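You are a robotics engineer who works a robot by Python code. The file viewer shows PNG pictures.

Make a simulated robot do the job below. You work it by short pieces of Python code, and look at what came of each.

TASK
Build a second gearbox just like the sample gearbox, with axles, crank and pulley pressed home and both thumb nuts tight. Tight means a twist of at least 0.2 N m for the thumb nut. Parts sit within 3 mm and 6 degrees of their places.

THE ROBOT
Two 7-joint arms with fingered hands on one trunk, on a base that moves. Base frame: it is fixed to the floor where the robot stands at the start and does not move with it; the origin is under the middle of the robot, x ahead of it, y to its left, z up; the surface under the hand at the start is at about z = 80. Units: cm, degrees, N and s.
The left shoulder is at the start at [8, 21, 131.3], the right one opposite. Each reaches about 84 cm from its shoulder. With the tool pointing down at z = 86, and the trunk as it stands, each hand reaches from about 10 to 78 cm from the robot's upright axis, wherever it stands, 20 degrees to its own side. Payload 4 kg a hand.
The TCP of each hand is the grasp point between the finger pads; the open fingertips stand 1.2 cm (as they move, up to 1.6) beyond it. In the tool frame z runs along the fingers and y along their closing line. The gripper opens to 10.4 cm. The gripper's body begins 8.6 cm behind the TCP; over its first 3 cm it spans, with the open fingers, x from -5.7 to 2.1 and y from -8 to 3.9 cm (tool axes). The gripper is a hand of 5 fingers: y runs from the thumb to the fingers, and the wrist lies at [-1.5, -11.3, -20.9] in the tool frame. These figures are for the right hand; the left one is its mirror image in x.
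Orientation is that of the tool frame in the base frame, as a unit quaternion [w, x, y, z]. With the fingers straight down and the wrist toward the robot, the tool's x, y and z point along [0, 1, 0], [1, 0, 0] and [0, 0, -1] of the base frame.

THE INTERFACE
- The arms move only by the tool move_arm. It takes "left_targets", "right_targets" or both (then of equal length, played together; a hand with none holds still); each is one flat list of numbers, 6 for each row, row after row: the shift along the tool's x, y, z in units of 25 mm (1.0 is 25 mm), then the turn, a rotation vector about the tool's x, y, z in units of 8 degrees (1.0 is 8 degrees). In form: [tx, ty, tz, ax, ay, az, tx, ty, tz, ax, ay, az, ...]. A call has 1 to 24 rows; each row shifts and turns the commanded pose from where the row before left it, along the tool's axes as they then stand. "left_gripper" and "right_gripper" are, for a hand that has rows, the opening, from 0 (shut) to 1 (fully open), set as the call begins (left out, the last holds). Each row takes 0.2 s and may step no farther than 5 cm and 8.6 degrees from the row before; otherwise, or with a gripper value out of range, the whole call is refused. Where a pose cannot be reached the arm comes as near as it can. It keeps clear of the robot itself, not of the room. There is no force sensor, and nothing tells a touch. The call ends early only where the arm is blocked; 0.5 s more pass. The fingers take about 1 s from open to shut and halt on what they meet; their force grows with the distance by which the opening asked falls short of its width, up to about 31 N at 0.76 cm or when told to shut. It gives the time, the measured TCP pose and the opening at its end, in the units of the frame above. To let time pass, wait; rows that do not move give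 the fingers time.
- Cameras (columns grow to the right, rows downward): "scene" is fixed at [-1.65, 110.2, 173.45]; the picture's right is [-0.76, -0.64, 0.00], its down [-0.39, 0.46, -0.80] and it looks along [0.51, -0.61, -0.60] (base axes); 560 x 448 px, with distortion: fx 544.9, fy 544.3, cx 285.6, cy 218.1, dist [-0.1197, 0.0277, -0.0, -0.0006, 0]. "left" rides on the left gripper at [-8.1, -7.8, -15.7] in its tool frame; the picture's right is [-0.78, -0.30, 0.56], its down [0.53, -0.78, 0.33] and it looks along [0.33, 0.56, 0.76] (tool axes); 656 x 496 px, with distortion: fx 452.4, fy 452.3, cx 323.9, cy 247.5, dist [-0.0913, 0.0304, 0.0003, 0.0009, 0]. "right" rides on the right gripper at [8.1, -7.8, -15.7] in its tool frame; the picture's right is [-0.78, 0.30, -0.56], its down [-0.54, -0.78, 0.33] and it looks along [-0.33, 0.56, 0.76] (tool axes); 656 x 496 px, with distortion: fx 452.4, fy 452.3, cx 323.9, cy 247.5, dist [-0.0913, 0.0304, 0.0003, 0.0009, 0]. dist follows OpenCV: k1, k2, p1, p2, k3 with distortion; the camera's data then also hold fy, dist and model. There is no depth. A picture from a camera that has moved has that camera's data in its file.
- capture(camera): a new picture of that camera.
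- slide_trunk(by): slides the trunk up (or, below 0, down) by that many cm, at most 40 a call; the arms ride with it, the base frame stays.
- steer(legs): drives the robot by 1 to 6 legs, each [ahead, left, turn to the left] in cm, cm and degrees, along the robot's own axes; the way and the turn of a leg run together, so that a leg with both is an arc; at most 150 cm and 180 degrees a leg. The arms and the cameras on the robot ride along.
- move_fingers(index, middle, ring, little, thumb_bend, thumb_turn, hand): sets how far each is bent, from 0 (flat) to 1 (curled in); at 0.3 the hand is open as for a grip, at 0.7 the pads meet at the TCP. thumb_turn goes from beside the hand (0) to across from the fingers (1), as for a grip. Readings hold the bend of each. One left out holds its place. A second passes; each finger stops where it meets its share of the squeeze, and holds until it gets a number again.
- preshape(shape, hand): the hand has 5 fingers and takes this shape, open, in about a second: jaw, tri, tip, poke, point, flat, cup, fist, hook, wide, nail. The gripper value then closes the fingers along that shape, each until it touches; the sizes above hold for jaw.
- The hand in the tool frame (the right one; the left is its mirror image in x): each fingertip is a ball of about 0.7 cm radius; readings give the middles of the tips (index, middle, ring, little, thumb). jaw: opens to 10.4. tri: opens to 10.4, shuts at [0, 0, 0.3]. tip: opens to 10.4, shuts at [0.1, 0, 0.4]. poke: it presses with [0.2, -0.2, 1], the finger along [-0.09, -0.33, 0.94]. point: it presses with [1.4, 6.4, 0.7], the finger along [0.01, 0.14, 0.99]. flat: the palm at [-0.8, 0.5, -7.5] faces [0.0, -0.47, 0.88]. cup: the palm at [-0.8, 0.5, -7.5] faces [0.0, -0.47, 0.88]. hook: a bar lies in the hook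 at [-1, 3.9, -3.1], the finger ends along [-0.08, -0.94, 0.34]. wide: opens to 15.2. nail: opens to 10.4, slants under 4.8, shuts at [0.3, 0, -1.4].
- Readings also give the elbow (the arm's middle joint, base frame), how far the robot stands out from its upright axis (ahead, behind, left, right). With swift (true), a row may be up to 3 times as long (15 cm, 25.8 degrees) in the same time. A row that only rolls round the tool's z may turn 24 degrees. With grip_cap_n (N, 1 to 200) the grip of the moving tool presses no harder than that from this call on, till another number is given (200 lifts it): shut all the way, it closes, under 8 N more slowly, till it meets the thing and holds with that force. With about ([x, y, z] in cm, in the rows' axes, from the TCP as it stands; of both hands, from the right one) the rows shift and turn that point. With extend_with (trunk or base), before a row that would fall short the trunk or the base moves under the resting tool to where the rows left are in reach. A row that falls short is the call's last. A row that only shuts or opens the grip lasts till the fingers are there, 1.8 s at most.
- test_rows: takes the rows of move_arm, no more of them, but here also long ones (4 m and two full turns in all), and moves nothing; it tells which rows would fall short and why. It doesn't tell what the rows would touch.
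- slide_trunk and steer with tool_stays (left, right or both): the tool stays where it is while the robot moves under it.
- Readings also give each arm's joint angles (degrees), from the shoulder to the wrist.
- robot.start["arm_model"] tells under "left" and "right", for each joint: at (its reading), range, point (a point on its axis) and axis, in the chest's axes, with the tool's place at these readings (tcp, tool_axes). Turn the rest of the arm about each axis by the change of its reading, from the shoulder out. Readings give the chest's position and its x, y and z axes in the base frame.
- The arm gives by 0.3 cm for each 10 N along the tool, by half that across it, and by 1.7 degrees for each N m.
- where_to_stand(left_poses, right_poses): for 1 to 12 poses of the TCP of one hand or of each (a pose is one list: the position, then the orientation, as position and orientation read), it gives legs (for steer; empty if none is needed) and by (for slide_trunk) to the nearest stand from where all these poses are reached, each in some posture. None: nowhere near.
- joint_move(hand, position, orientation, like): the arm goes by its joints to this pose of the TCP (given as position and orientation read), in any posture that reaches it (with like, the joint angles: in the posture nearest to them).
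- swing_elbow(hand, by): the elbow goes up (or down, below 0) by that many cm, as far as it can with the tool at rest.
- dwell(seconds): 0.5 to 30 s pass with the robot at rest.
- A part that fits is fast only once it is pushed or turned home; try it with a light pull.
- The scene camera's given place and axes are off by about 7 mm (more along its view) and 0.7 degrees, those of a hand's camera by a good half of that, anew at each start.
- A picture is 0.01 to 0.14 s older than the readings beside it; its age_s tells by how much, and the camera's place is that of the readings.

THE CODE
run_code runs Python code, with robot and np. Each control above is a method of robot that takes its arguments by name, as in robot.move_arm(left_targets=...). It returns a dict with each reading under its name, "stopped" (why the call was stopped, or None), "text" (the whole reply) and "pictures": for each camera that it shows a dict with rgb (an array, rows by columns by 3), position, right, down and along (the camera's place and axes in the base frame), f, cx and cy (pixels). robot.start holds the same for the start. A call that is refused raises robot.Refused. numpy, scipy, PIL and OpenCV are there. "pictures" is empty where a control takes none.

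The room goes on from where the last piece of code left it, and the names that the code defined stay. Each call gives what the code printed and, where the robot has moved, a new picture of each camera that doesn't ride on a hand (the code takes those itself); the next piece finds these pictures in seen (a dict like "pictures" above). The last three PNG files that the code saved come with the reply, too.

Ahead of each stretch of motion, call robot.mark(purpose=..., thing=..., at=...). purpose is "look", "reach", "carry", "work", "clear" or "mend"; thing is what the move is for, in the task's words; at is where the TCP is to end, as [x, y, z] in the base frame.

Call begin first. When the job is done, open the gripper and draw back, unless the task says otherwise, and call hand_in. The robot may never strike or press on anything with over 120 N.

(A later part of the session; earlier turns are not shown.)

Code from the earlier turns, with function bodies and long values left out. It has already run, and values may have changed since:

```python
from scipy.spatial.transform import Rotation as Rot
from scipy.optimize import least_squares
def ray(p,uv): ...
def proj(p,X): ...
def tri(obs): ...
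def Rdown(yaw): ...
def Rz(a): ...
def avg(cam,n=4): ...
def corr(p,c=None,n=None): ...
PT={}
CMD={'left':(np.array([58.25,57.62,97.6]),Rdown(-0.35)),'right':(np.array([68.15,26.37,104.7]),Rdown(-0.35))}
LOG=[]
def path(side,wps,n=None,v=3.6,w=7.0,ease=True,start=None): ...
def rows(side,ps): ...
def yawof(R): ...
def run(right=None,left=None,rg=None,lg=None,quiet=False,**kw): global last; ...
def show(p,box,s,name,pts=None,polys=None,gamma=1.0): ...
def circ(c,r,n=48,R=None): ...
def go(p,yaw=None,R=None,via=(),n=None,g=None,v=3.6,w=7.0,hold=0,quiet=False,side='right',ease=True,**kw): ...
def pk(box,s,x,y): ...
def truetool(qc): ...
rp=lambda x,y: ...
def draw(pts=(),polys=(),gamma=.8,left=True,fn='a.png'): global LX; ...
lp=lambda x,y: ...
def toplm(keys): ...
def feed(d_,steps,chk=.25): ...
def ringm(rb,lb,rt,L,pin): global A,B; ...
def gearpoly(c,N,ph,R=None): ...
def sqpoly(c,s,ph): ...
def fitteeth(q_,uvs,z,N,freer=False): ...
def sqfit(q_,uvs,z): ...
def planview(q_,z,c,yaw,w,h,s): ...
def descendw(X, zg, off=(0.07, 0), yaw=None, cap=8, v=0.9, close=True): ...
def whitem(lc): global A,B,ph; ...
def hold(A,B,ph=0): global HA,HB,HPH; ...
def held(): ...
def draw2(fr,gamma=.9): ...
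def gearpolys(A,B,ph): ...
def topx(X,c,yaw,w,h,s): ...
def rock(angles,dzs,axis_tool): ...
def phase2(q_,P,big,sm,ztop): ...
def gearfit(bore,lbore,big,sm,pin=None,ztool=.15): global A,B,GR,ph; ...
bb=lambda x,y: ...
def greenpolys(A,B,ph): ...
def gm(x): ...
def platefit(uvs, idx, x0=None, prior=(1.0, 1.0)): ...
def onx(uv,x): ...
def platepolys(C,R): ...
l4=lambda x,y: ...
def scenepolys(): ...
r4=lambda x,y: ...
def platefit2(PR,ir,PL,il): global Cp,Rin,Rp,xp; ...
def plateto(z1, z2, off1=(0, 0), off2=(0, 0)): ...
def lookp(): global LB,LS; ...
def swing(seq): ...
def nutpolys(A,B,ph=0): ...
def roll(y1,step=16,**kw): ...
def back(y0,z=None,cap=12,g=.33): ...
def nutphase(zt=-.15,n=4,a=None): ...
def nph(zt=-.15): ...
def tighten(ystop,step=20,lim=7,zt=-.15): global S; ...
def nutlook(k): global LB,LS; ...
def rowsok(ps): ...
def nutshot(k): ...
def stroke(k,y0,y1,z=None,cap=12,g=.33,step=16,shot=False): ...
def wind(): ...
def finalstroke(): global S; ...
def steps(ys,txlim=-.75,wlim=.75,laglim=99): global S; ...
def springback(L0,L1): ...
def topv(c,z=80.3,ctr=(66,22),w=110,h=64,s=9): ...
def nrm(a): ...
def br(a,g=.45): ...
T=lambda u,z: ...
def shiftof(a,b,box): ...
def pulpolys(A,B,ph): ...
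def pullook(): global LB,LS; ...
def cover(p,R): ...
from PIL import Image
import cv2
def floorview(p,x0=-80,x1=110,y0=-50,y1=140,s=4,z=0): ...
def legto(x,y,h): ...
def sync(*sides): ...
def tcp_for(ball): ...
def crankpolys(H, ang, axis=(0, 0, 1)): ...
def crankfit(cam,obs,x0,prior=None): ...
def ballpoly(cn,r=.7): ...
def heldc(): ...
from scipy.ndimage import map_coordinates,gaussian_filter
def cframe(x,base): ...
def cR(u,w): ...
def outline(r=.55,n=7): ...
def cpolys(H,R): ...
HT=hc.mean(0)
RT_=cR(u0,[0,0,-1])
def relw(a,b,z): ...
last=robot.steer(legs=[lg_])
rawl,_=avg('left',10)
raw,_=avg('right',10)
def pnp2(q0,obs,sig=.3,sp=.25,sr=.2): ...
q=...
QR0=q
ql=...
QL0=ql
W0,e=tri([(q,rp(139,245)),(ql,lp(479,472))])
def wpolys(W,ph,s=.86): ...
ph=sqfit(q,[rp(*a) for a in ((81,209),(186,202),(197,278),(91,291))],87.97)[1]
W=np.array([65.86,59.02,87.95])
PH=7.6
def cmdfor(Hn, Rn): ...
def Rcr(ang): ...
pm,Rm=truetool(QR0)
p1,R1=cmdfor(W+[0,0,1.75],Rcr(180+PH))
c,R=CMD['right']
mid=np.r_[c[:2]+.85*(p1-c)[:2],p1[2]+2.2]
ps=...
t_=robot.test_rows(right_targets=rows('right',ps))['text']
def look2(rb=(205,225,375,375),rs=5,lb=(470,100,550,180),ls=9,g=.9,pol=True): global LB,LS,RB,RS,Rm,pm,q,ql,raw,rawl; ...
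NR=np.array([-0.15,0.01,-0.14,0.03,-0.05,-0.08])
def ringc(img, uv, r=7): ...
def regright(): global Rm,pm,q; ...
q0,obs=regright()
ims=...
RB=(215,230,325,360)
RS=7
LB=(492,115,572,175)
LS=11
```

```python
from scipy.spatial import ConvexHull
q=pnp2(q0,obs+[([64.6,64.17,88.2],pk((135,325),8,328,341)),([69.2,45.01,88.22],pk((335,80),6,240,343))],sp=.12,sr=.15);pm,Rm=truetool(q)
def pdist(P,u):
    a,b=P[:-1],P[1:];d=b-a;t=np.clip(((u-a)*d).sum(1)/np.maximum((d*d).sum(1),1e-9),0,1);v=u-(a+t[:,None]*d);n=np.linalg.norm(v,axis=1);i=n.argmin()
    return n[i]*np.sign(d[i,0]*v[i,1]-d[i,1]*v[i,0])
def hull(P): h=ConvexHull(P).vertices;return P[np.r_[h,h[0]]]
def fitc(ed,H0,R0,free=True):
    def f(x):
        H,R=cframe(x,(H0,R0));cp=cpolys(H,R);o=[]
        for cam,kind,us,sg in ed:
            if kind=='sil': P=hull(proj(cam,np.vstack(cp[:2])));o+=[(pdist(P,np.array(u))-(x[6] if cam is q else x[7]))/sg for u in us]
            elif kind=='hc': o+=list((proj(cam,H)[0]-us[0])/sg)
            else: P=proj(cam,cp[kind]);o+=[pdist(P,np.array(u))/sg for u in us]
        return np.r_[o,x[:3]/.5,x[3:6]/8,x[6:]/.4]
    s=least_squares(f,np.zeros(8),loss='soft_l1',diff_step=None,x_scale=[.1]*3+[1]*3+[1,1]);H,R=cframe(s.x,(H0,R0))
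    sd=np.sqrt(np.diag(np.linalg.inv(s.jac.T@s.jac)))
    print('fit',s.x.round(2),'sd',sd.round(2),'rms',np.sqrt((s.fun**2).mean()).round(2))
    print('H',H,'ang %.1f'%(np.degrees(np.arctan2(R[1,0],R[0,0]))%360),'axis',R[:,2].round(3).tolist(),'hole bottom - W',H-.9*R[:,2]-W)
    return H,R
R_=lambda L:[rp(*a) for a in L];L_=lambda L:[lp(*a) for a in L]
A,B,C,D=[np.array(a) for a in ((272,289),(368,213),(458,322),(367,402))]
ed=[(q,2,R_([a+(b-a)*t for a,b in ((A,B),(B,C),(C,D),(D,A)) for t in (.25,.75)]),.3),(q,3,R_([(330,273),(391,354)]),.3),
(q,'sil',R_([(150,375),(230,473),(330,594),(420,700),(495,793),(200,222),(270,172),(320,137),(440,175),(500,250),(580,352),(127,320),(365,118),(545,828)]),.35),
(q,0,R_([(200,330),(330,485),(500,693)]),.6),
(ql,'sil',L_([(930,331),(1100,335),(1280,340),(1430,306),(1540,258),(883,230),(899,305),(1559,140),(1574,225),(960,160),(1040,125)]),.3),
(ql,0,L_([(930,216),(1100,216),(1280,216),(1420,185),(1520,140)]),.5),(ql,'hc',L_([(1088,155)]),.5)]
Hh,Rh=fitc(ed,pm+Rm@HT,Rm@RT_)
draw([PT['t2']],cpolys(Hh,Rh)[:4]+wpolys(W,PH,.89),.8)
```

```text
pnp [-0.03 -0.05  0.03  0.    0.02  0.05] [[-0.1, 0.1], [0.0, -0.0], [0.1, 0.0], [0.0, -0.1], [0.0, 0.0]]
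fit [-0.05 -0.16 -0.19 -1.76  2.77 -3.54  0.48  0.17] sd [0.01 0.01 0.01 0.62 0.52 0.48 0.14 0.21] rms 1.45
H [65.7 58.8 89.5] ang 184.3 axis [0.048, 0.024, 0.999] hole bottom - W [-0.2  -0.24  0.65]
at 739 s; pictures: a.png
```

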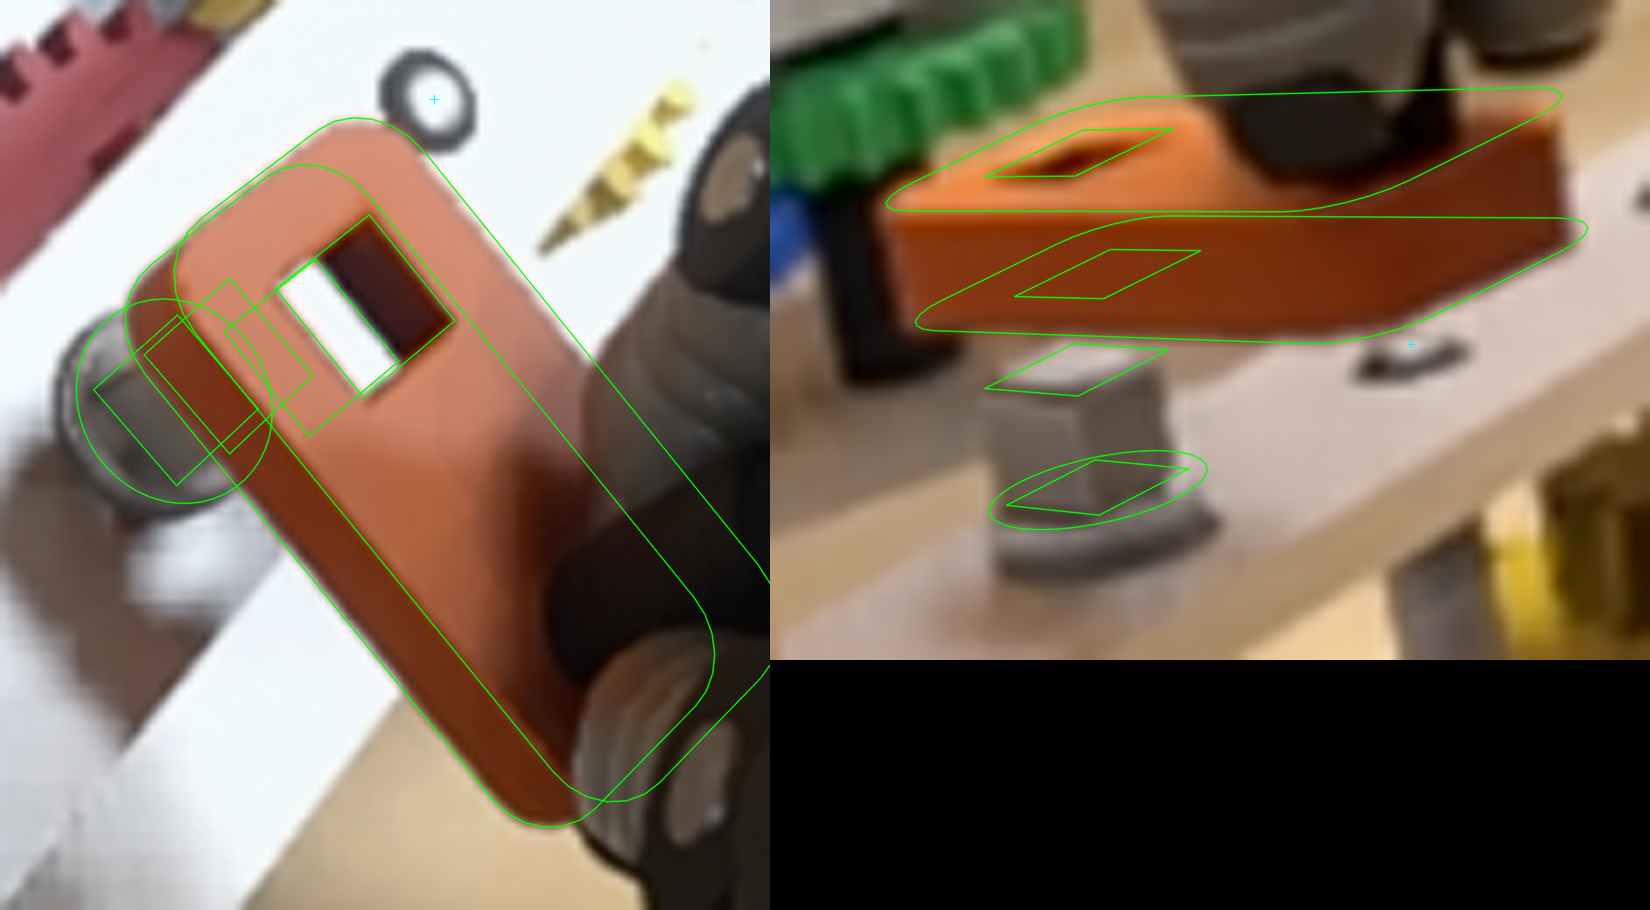

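```python
def outline2(D,n=7):
    a,b,w,r=D[:4];o=[]
    for (cx,cy,a0) in ((b-r,w-r,0),(-a+r,w-r,90),(-a+r,-w+r,180),(b-r,-w+r,270)):
        for t in np.radians(np.linspace(a0,a0+90,n)): o.append((cx+r*np.cos(t),cy+r*np.sin(t)))
    return np.array(o+o[:1])
def cpolys2(H,R,D):
    ol=outline2(D);sq=np.array([(-1,-1),(-1,1),(1,1),(1,-1),(-1,-1)])*D[5]
    return [H+np.c_[a,np.full(len(a),z)]@R.T for a,z in ((ol,0),(ol,-D[4]),(sq,0),(sq,-D[4]))]
def snap(cam,P,us,rng=1.6):
    img=gaussian_filter(cam['rgb'].astype(float),(.5,.5,0));out=[]
    for u in us:
        u=np.array(u,float);a,b=P[:-1],P[1:];d=b-a;t=np.clip(((u-a)*d).sum(1)/np.maximum((d*d).sum(1),1e-9),0,1);i=np.linalg.norm(u-(a+t[:,None]*d),axis=1).argmin()
        tg=d[i]/np.linalg.norm(d[i]);n=np.array([-tg[1],tg[0]]);s=np.arange(-rng-.5,rng+.51,.1)
        pr=np.mean([[map_coordinates(img[...,c],(u+k*tg+s[:,None]*n)[:,::-1].T,order=3,mode='nearest') for c in range(3)] for k in (-1,0,1)],0)
        g=np.linalg.norm(pr[:,10:]-pr[:,:-10],axis=0);out.append(u+n*s[5+g.argmax()])
    return out
D0=np.array([1.1,3.6,1.1,.55,.9,.45])
def fitc2(ed,H0,R0,D=D0,freeD=False):
    cp=cpolys2(H0,R0,D);ed2=[]
    for cam,kind,us,sg in ed:
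        ed2.append((cam,kind,us if kind=='hc' else snap(cam,hull(proj(cam,np.vstack(cp[:2]))) if kind=='sil' else proj(cam,cp[kind]),us),sg))
    def f(x):
        H,R=cframe(x,(H0,R0));cp=cpolys2(H,R,D+x[6:12]);o=[]
        for cam,kind,us,sg in ed2:
            if kind=='sil': P=hull(proj(cam,np.vstack(cp[:2])));o+=[pdist(P,np.array(u))/sg for u in us]
            elif kind=='hc': o+=list((proj(cam,H)[0]-us[0])/sg)
            else: P=proj(cam,cp[kind]);o+=[pdist(P,np.array(u))/sg for u in us]
        return np.r_[o,x[:3]/.5,x[3:6]/8,x[6:]/(np.array([.05,.1,.05,.15,.04,.02]) if freeD else .002)]
    s=least_squares(f,np.zeros(12),loss='soft_l1',x_scale=[.1]*3+[1]*3+[.1]*6);H,R=cframe(s.x,(H0,R0))
    sd=np.sqrt(np.diag(np.linalg.inv(s.jac.T@s.jac)))
    print('dims',(D+s.x[6:]).round(3),'sd',sd[:6].round(2),'rms',np.sqrt((s.fun**2).mean()).round(2))
    print('H',H,'ang %.1f'%(np.degrees(np.arctan2(R[1,0],R[0,0]))%360),'axis',R[:,2].round(3).tolist(),'hole bottom - W',H-.9*R[:,2]-W)
    return H,R,D+s.x[6:]
edR=ed[:4]
Hh,Rh,D1=fitc2(ed,Hh,Rh,freeD=True)
draw([PT['t2']],cpolys2(Hh,Rh,D1)+wpolys(W,PH,.89),.8)
print('in tool',Rm.T@(Hh-pm),Rm.T@Rh[:,2])
```

```text
dims [1.08 3.57 1.05 0.48 0.94 0.46] sd [0.01 0.02 0.02 0.76 0.46 0.35] rms 1.11
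H [65.7  58.84 89.57] ang 184.3 axis [0.035, 0.023, 0.999] hole bottom - W [-0.19 -0.2   0.72]
in tool [2.62 1.32 1.72] [ 0.04 -0.01 -1.  ]
at 739 s; pictures: a.png
```

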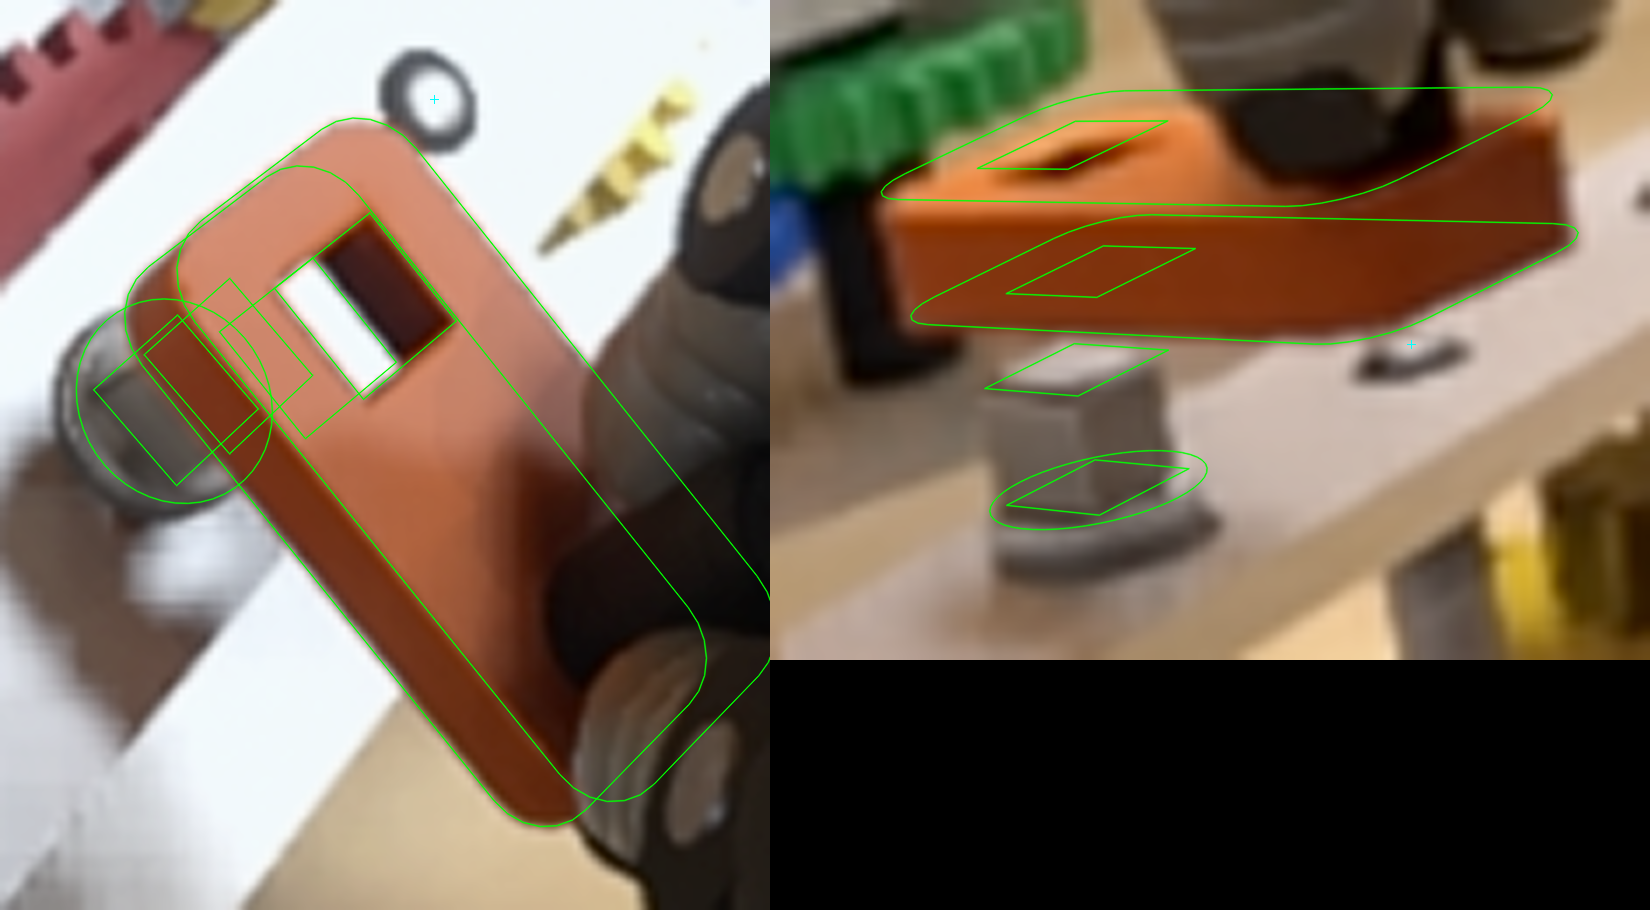

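```python
PH=8.5
Hh=np.array([65.70,58.81,89.52]);Rh=cR([np.cos(np.radians(184.5)),np.sin(np.radians(184.5)),0],[.04,.018,1])
HT=Rm.T@(Hh-pm);RT_=Rm.T@Rh
p1,R1=cmdfor(W+[0,0,1.12],Rcr(180+PH));c,R=CMD['right'];print(p1-c)
robot.mark(purpose='carry',thing='crank',at=p1.tolist())
run(right=path('right',[(p1+[0,0,.2],R1),(p1,R1)],n=3,ease=False))
look2(rb=(215,230,325,360),rs=7,lb=(492,115,572,175),ls=11,g=.8,pol=False)
q0,obs=regright();q=pnp2(q0,obs,sp=.1,sr=.12);pm,Rm=truetool(q);print('hole',pm+Rm@HT,'-W',pm+Rm@HT-W)
draw([PT['t2']],cpolys(pm+Rm@HT,Rm@RT_)[:4]+wpolys(W,PH,.89),.8)
```

```text
[ 0.1  -0.03 -0.57]
r t=739.7 cmd [62.93 58.87 90.7 ] yaw -58.8 err [-0.19 -0.29 -0.01] rot [-0.   0.   0.2] gap 0.38 tips [[0.81, 1.11, 0.39], [-0.87, 0.44, 0.29], [-0.03, -0.86, 0.31]] 
left reg 7 [-0.02  0.03 -0.01  0.05  0.03 -0.01]
pm [62.79 58.94 90.79] hole [65.79 59.19 89.14]
pnp [ 0.12 -0.11  0.04  0.03  0.04  0.01] [[0.1, -0.1], [-0.0, -0.0], [-0.0, 0.1]]
hole [65.83 59.02 89.22] -W [-0.03  0.    1.27]
at 740 s; pictures: scene, a.png
```

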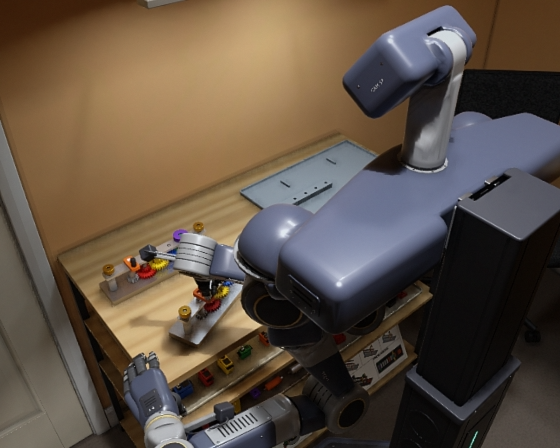

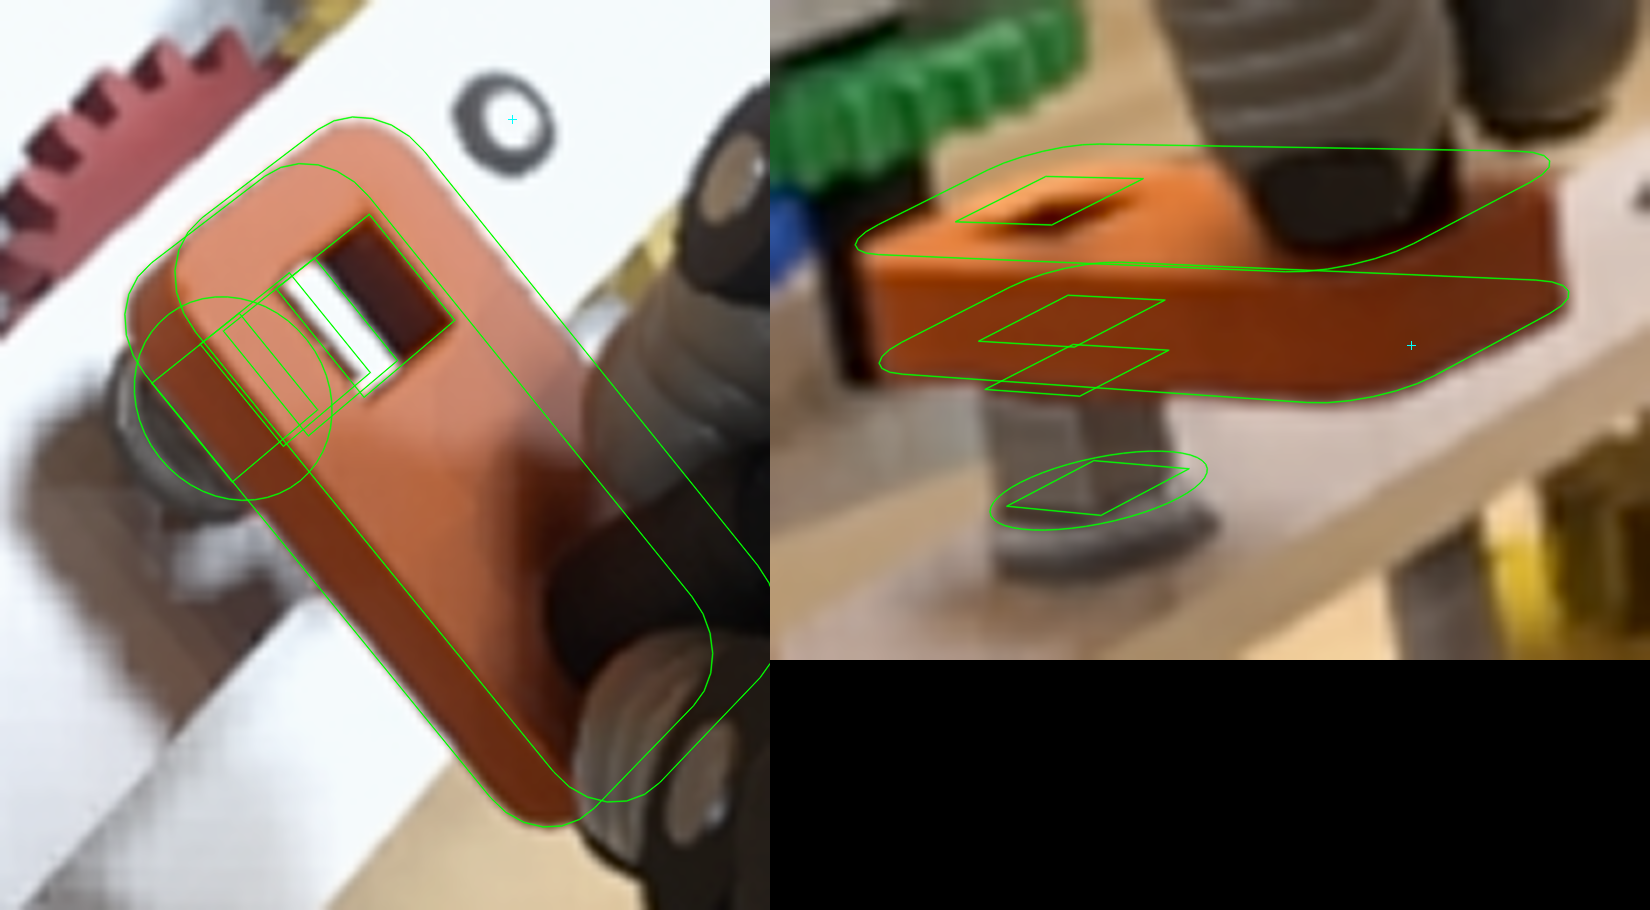

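```python
st_=ringc(raw['rgb'],proj(q,[64.6,64.17,88.2])[0],r=11) if False else None
g_=cv2.cvtColor(raw['rgb'],cv2.COLOR_RGB2GRAY);u=proj(q,np.array([64.6,64.17,88.2]))[0];x,y=u.round().astype(int)
G=cv2.resize(raw['rgb'][y-14:y+15,x-14:x+15],None,fx=8,fy=8,interpolation=cv2.INTER_CUBIC);m=(G[...,2]>110).astype(np.uint8)
n,lab,st,ce=cv2.connectedComponentsWithStats(m);k=lab[116,116];us=(ce[k]+.5)/8-.5+[x-14,y-14];print(us-u,st[k])
q=pnp2(q0,obs+[([64.6,64.17,88.2],us)],sp=.12,sr=.15);pm,Rm=truetool(q);print('hole by right',pm+Rm@HT)
edR=[(q,)+e[1:] for e in ed[:4]]
edL=[(ql,'sil',L_([(910,383),(1230,399),(1300,401),(1430,378),(1535,331),(866,290),(878,360),(1555,210),(1567,295),(990,195)]),.3),(ql,0,L_([(920,270),(1100,274),(1230,278),(1420,248),(1510,208)]),.5),(ql,'hc',L_([(1057,213)]),.4)]
H3,R3=fitc(edR+edL,pm+Rm@HT,Rm@RT_)
draw([PT['t2']],cpolys(H3,R3)[:4]+wpolys(W,PH,.89),.8)
```

```text
[-1.17  0.84] [   44    61   125   127 12212]
pnp [ 0.12 -0.11  0.16  0.06  0.03 -0.02] [[-0.1, 0.0], [-0.0, -0.0], [0.1, -0.0], [0.1, -0.0]]
hole by right [65.83 58.94 89.13]
fit [ 0.   -0.01 -0.02 -0.08  1.03 -0.37  0.47  0.27] sd [0.01 0.02 0.02 0.68 0.47 0.44 0.14 0.21] rms 1.35
H [65.84 58.93 89.11] ang 188.0 axis [0.017, 0.008, 1.0] hole bottom - W [-0.04 -0.1   0.26]
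at 740 s; pictures: a.png
```

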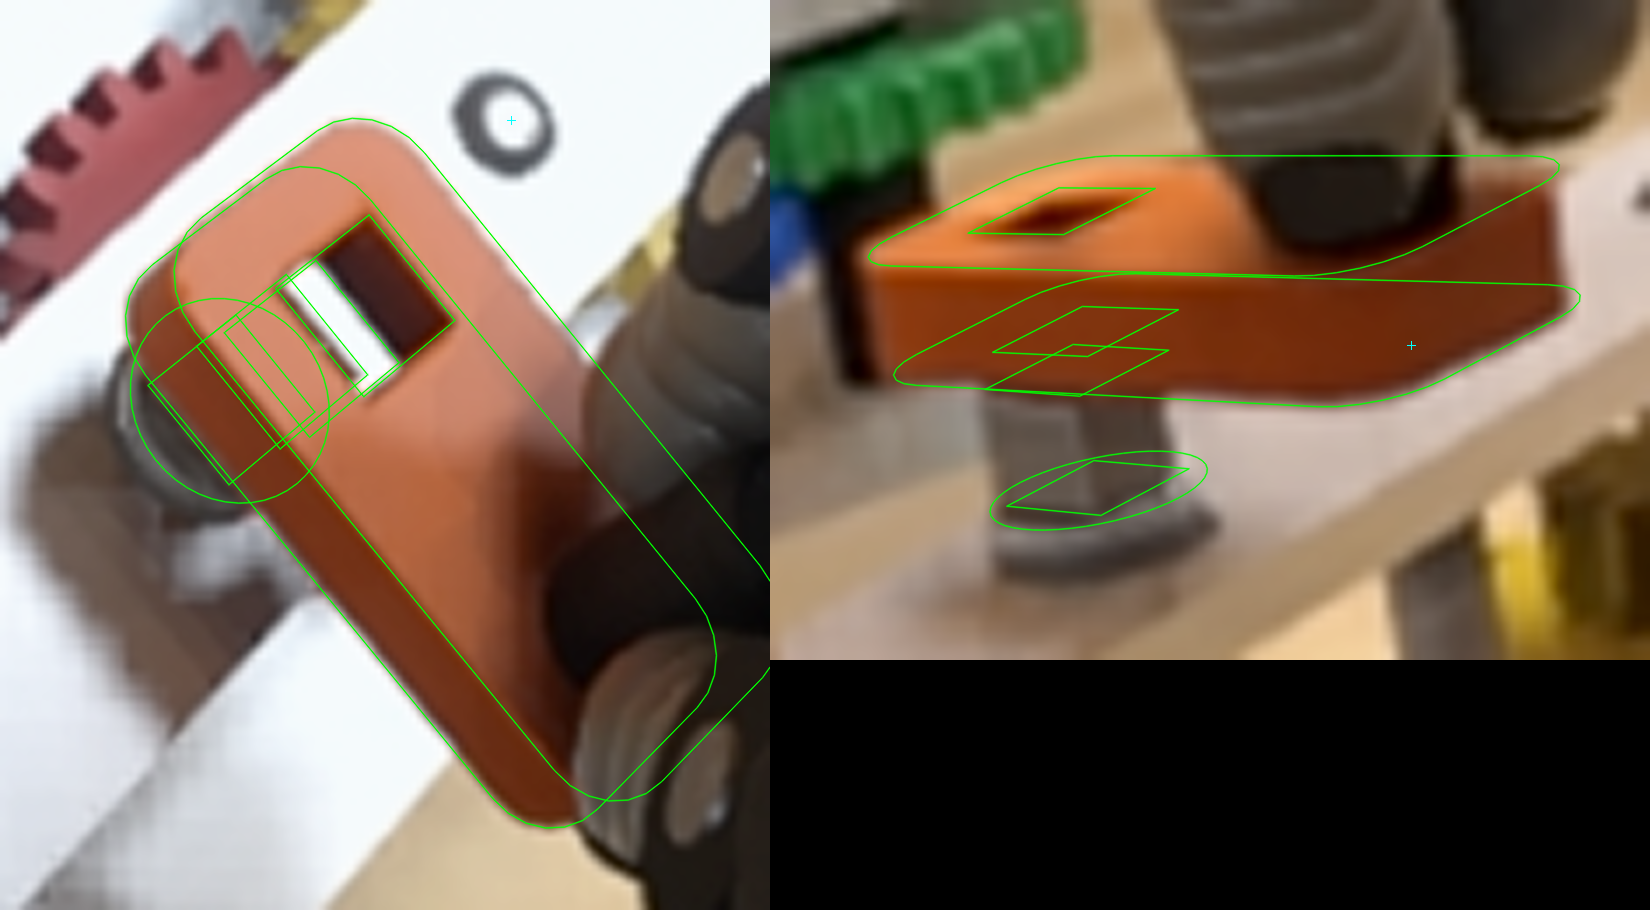

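```python
HT=Rm.T@(H3-pm);RT_=Rm.T@R3
c,R=CMD['right'];robot.mark(purpose='carry',thing='crank',at=(c+[.03,.11,-.7]).tolist())
feed([.03,.11,0],[.2,.36,.52,.7])
def reg2():
    global q,pm,Rm
    q0,obs=regright();u=proj(q0,np.array([64.6,64.17,88.2]))[0];x,y=u.round().astype(int)
    try:
        G=cv2.resize(raw['rgb'][y-14:y+15,x-14:x+15],None,fx=8,fy=8,interpolation=cv2.INTER_CUBIC);m=(G[...,2]>110).astype(np.uint8)
        n,lab,st,ce=cv2.connectedComponentsWithStats(m);k=lab[116,116]
        if k>0 and 6000<st[k,4]<22000: obs.append(([64.6,64.17,88.2],(ce[k]+.5)/8-.5+[x-14,y-14]))
    except Exception as e: print(e)
    q=pnp2(q0,obs,sp=.12,sr=.15);pm,Rm=truetool(q);print('pm',pm,'hole-W',pm+Rm@HT-W)
look2(rb=(215,230,325,360),rs=7,lb=(492,115,572,175),ls=11,g=.8,pol=False);reg2()
draw([PT['t2']],cpolys(pm+Rm@HT,Rm@RT_)[:3]+wpolys(W,PH,.89)[:1],.8)
```

```text
r t=741.1 cmd [62.96 58.98 90.  ] yaw -58.8 err [-0.16 -0.06 -0.04] rot [-0.   0.   0.2] gap 0.38 tips [[0.81, 1.11, 0.39], [-0.87, 0.44, 0.29], [-0.03, -0.86, 0.31]] 
ez -0.03
left reg 7 [-0.05  0.02 -0.01  0.03  0.07 -0.02]
pm [62.88 59.05 90.  ] hole [65.88 59.29 88.34]
pnp [ 0.13 -0.12  0.1   0.06  0.03 -0.02] [[-0.1, 0.1], [0.1, -0.1], [-0.1, 0.0], [0.1, -0.0]]
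pm [62.93 58.84 90.05] hole-W [0.07 0.06 0.43]
at 741 s; pictures: scene, a.png
```

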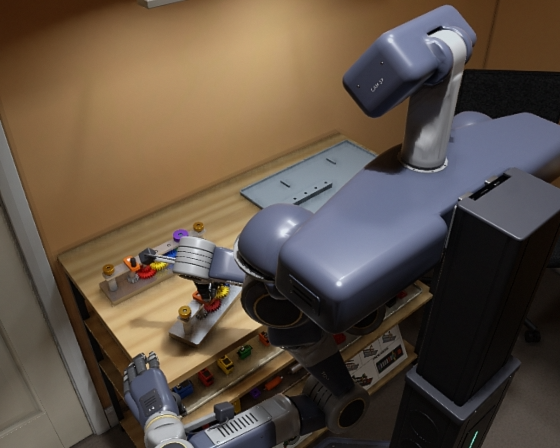

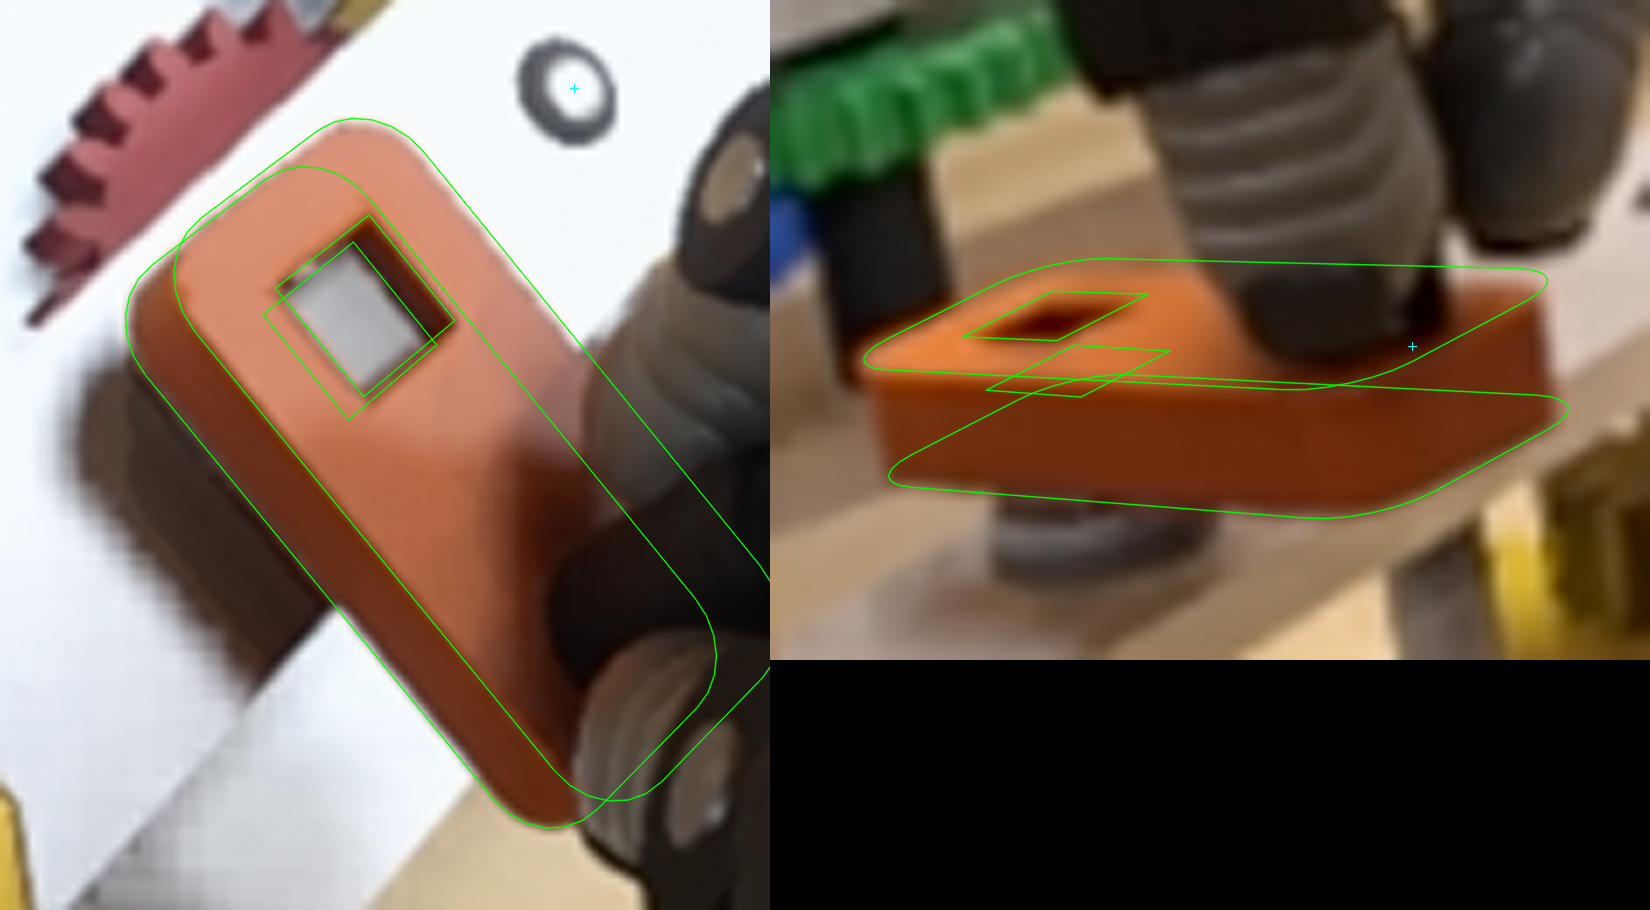

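```python
c,R=CMD['right'];Ht=c+R@HT
def about(a,dz,dxy=(0,0)): return (Ht+Rz(a)@(c-Ht)+[dxy[0],dxy[1],dz],Rz(a)@R)
ps=[about(1.6,-.12,(-.03,-.03)),about(3.4,-.24,(-.04,-.04)),about(5,-.34,(-.04,-.04)),about(5,-.42,(-.04,-.04))]
robot.mark(purpose='carry',thing='crank',at=ps[-1][0].tolist())
run(right=ps)
look2(rb=(215,230,325,360),rs=7,lb=(492,115,572,175),ls=11,g=.8,pol=False);reg2()
draw([PT['t2']],cpolys(pm+Rm@HT,Rm@RT_)[:3]+wpolys(W,PH+5,.89)[:1],.8)
for i,l in enumerate(LOG[:110]):
    if l[0]=='right' and l[2][0][2]-l[1][0][2]>.45: print(i,l[1][0].round(2),'yaw %.0f'%yawof(l[1][1]),(l[2][0]-l[1][0]).round(2))
```

```text
r t=742.1 cmd [62.95 58.67 89.58] yaw -53.8 err [-0.16 -0.01  0.1 ] rot [-0.   0.  -0.1] gap 0.38 tips [[0.81, 1.11, 0.39], [-0.87, 0.44, 0.29], [-0.03, -0.86, 0.31]] 
left reg 8 [-0.04  0.02 -0.01  0.04  0.05 -0.02]
pm [62.78 58.71 89.62] hole [65.75 59.2  87.95]
pnp [ 0.05 -0.12  0.05  0.13 -0.02 -0.07] [[-0.1, -0.0], [0.0, -0.1], [-0.0, 0.0], [0.1, 0.0]]
pm [62.9  58.6  89.66] hole-W [0.01 0.06 0.04]
37 [68.35 48.31 85.91] yaw 13 [-0.06  0.24  0.99]
52 [69.43 44.7  87.05] yaw 13 [-0.11  0.18  0.63]
53 [69.48 44.7  86.35] yaw 13 [0.02 0.09 1.25]
54 [68.59 48.22 86.55] yaw 13 [-0.02  0.27  1.12]
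55 [67.8  51.66 86.55] yaw 13 [-0.09  0.26  1.15]
56 [66.97 55.17 86.55] yaw 13 [0.07 0.3  1.03]
57 [66.13 58.67 86.55] yaw 13 [ 0.13 -0.04  1.1 ]
at 742 s; pictures: scene, a.png
```

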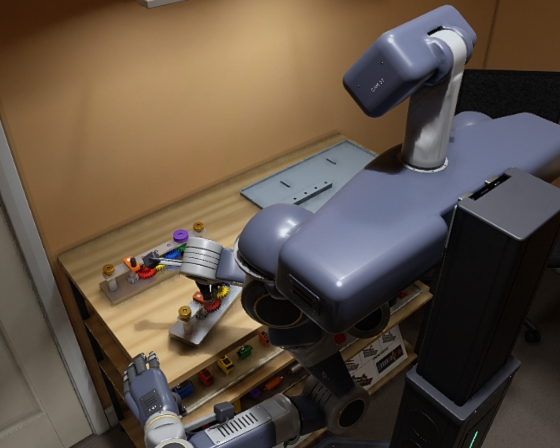

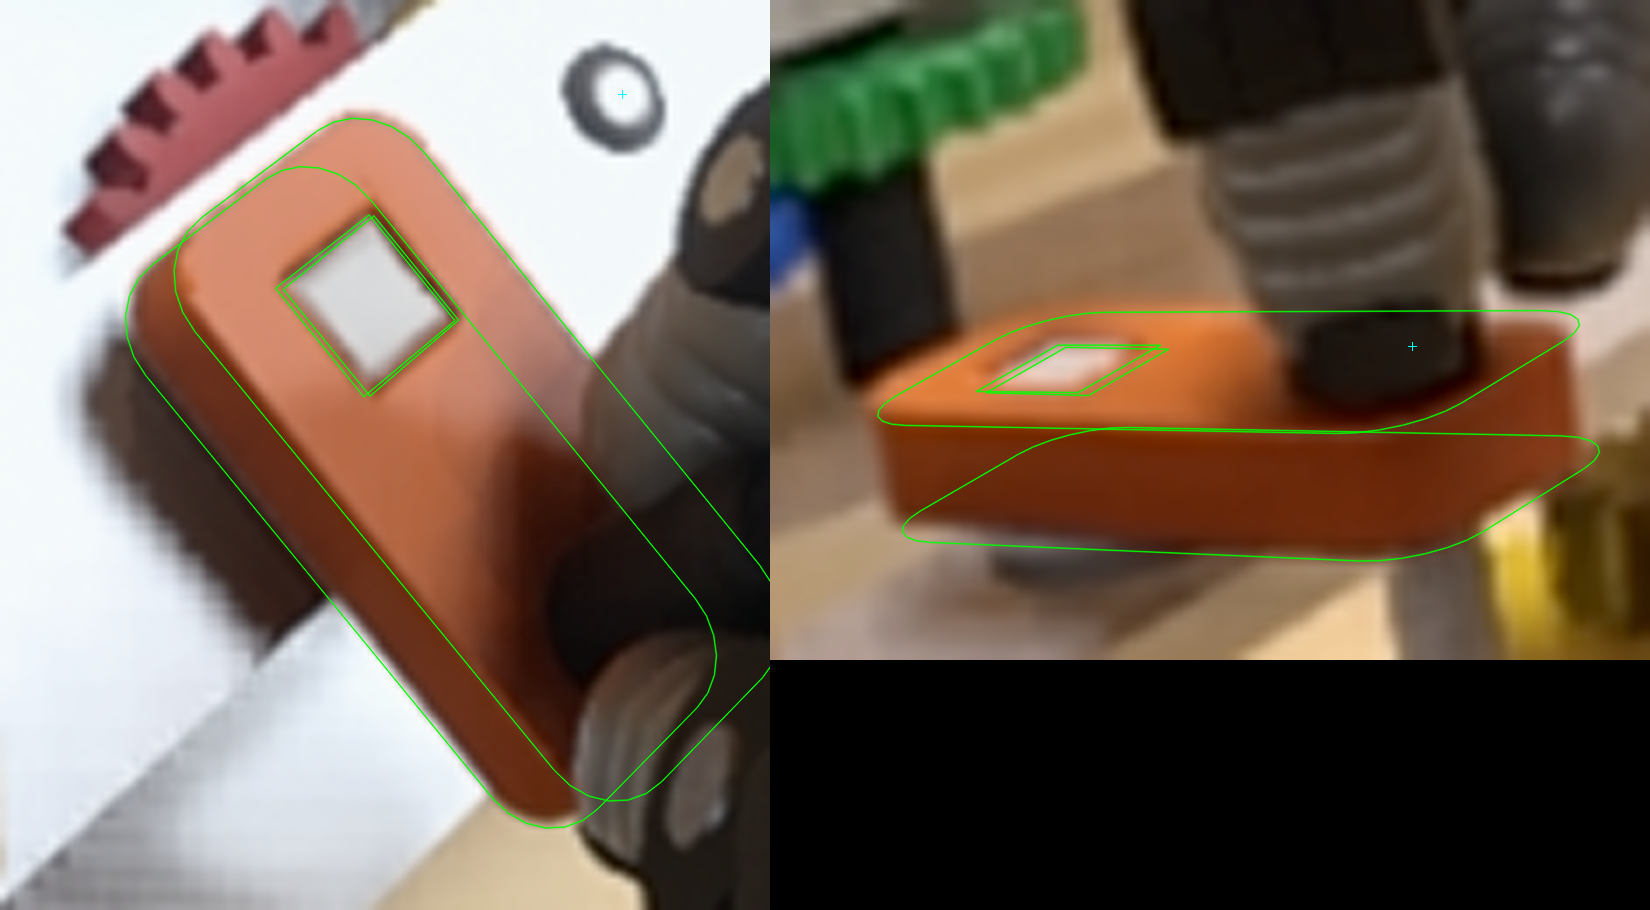

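```python
c,R=CMD['right'];robot.mark(purpose='clear',thing='crank',at=(c+[0,0,3.6]).tolist())
run(right=[(c,R)]*3,rg=.28,quiet=True)
PP=np.r_[W[:2]+.52*np.array([np.cos(np.radians(13.4)),np.sin(np.radians(13.4))]),88.0]
Rp=Rdown(-54);pk_=np.array([.2,.05,1.08])
tpk=PP-Rp@pk_-np.array([-.05,-.07,0])
run(right=[(c+[0,0,.6],R),(c+[0,0,1.8],R),(c+[.6,.1,3.0],R),(np.r_[(c[:2]+2*tpk[:2])/3,93.2],Rp),(np.r_[tpk[:2],93.2],Rp)])
robot.mark(purpose='reach',thing='crank',at=(tpk+[0,0,1.]).tolist())
last=robot.preshape(shape='poke',hand='right');print(last['right_fingertips'],last['right_bend'])
look2(rb=(170,230,370,380),rs=4,lb=(480,60,600,180),ls=6,g=.8,pol=False);reg2()
draw([PT['t2'],PP],cpolys(W+[0,0,.08],Rcr(193.4))+wpolys(W,PH+5,.89)[:1],.8)
```

```text
r t=745.4 cmd [66.22 59.13 93.2 ] yaw -54.0 err [-0.05 -0.14  0.  ] rot [-0.  -0.3  0.3] gap 3.01 tips [[0.91, 2.16, 0.41], [-0.9, 2.2, 0.48], [-0.04, -2.17, 0.31]] 
[[0.22, 0.44, 0.42], [-0.91, -0.33, -4.22], [-2.59, -0.77, -4.9], [-3.71, -0.86, -5.66], [1.11, 0.13, -3.8]] [0.7, 0.9, 0.91, 0.92, 1.0, 0.94]
left reg 7 [-0.06 -0.02 -0.03 -0.01  0.05 -0.  ]
pm [66.2  59.16 93.21] hole [69.11 59.6  91.44]
t4 none
pnp [ 0.07 -0.04  0.01 -0.02  0.12  0.09] [[-0.5, -1.2], [6.4, 8.7]]
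pm [66.18 59.07 93.28] hole-W [3.24 0.48 3.55]
at 747 s; pictures: scene, a.png
```

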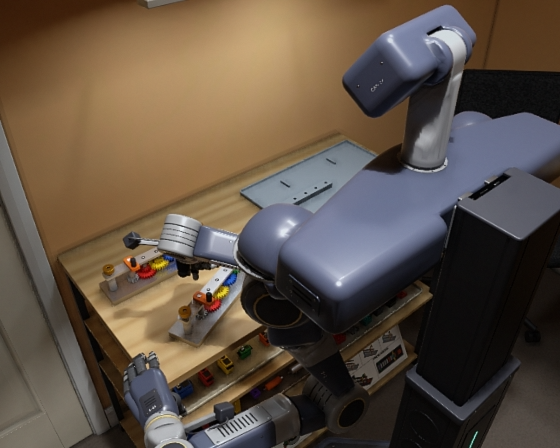

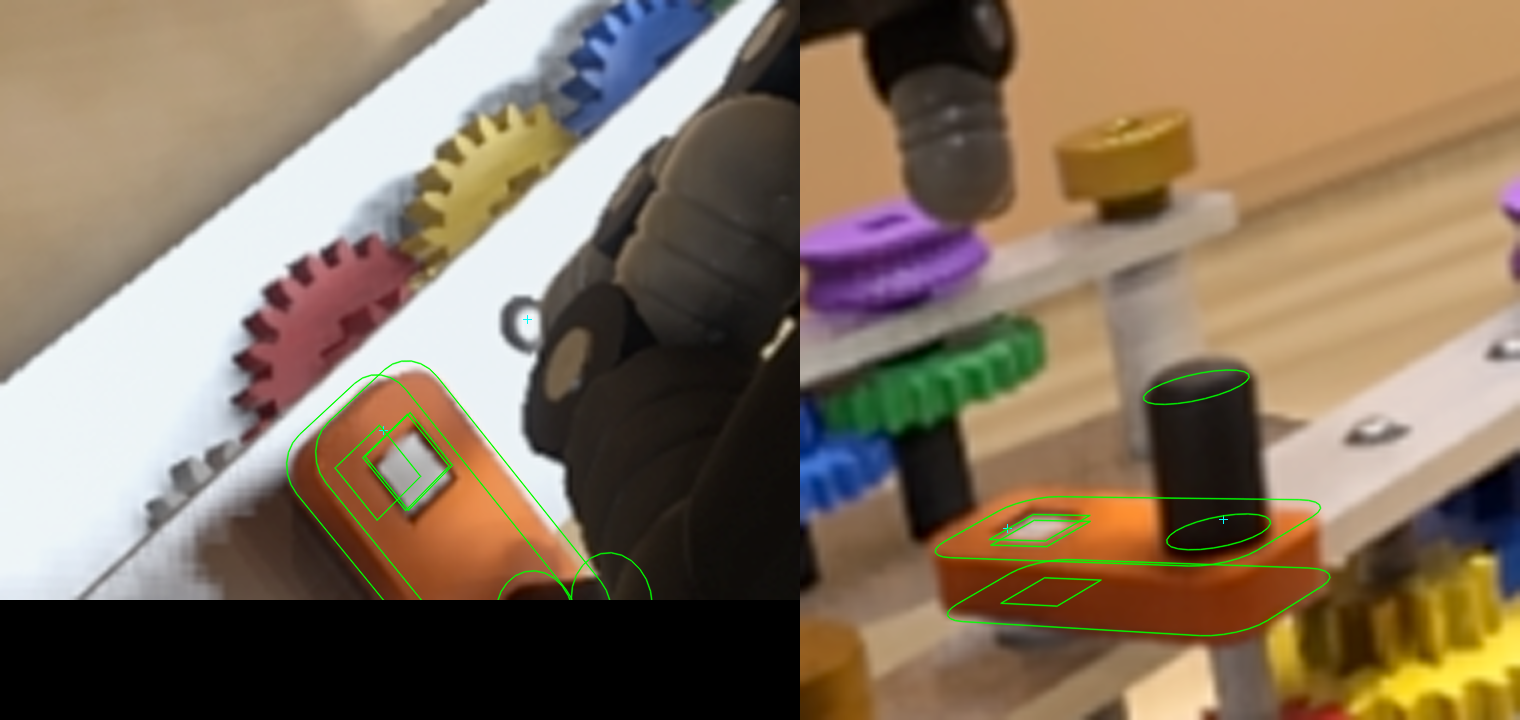

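```python
robot.mark(purpose='reach',thing='crank',at=(tpk+[0,0,.5]).tolist())
go(tpk+[0,0,.5],R=Rp,v=1.4)
look2(rb=(225,255,365,385),rs=5,lb=(485,110,575,180),ls=9,g=.8,pol=False)
tipt=np.array(last['right_fingertips'][0]);print(tipt,pm+Rm@tipt,PP)
draw([PT['t2'],PP],cpolys(W+[0,0,.08],Rcr(193.4))[:3]+[ballpoly(pm+Rm@tipt,.72)],.7)
```

```text
r t=748.1 cmd [66.22 59.13 89.58] yaw -54.0 err [-0.1   0.04 -0.14] rot [-0.  -0.3  0.3] gap 0.01 tips [[0.17, 0.09, 0.37], [-0.87, -0.3, -4.54], [0.6, -0.23, -4.09]] 
left reg 7 [-0.07 -0.03 -0.03 -0.01  0.07  0.  ]
pm [66.24 59.27 89.44] hole [69.16 59.71 87.67]
[0.17 0.09 0.37] [66.44 59.3  89.07] [66.37 59.14 88.  ]
at 748 s; pictures: scene, a.png
```

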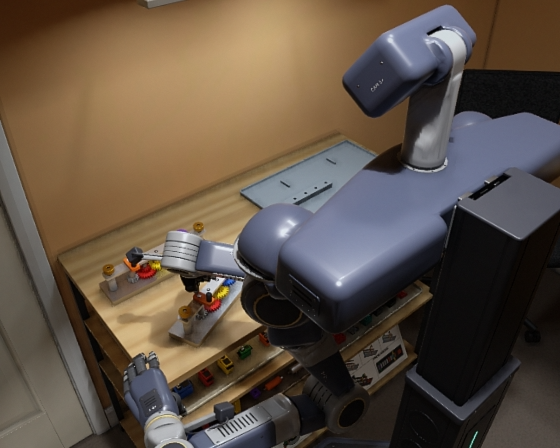

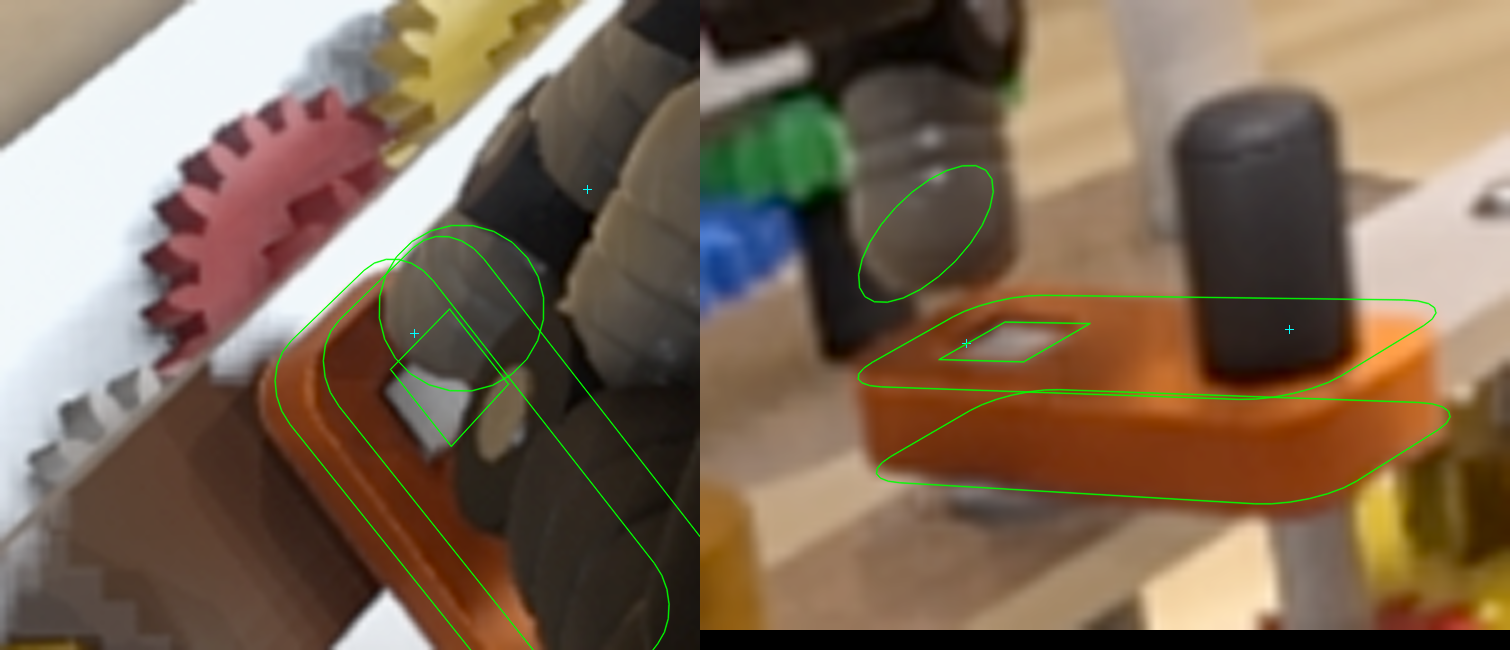

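```python
LPRE=ql
c,R=CMD['right'];robot.mark(purpose='work',thing='crank',at=[c[0]-.04,c[1],89.0])
run(right=[(np.array([c[0]-.04,c[1],z]),R) for z in (89.2,88.9,88.6,88.3,88.05,87.85,87.75,87.75)])
look2(rb=(225,255,365,385),rs=5,lb=(485,110,575,180),ls=9,g=.8,pol=False);LMID=ql
draw([PT['t2'],PP],cpolys(W+[0,0,.08],Rcr(193.4))[:3],.7)
```

```text
r t=750.2 cmd [66.18 59.13 87.75] yaw -54.0 err [-0.09 -0.16  1.32] rot [ 0.1 -0.9 -0.3] gap 0.01 tips [[0.23, -0.08, 0.33], [-0.88, -0.22, -4.63], [0.6, -0.23, -4.09]] 
left reg 7 [ 0.09  0.05 -0.12  0.15 -0.05  0.07]
pm [66.21 59.15 89.02] hole [69.15 59.58 87.28]
at 750 s; pictures: scene, a.png
```

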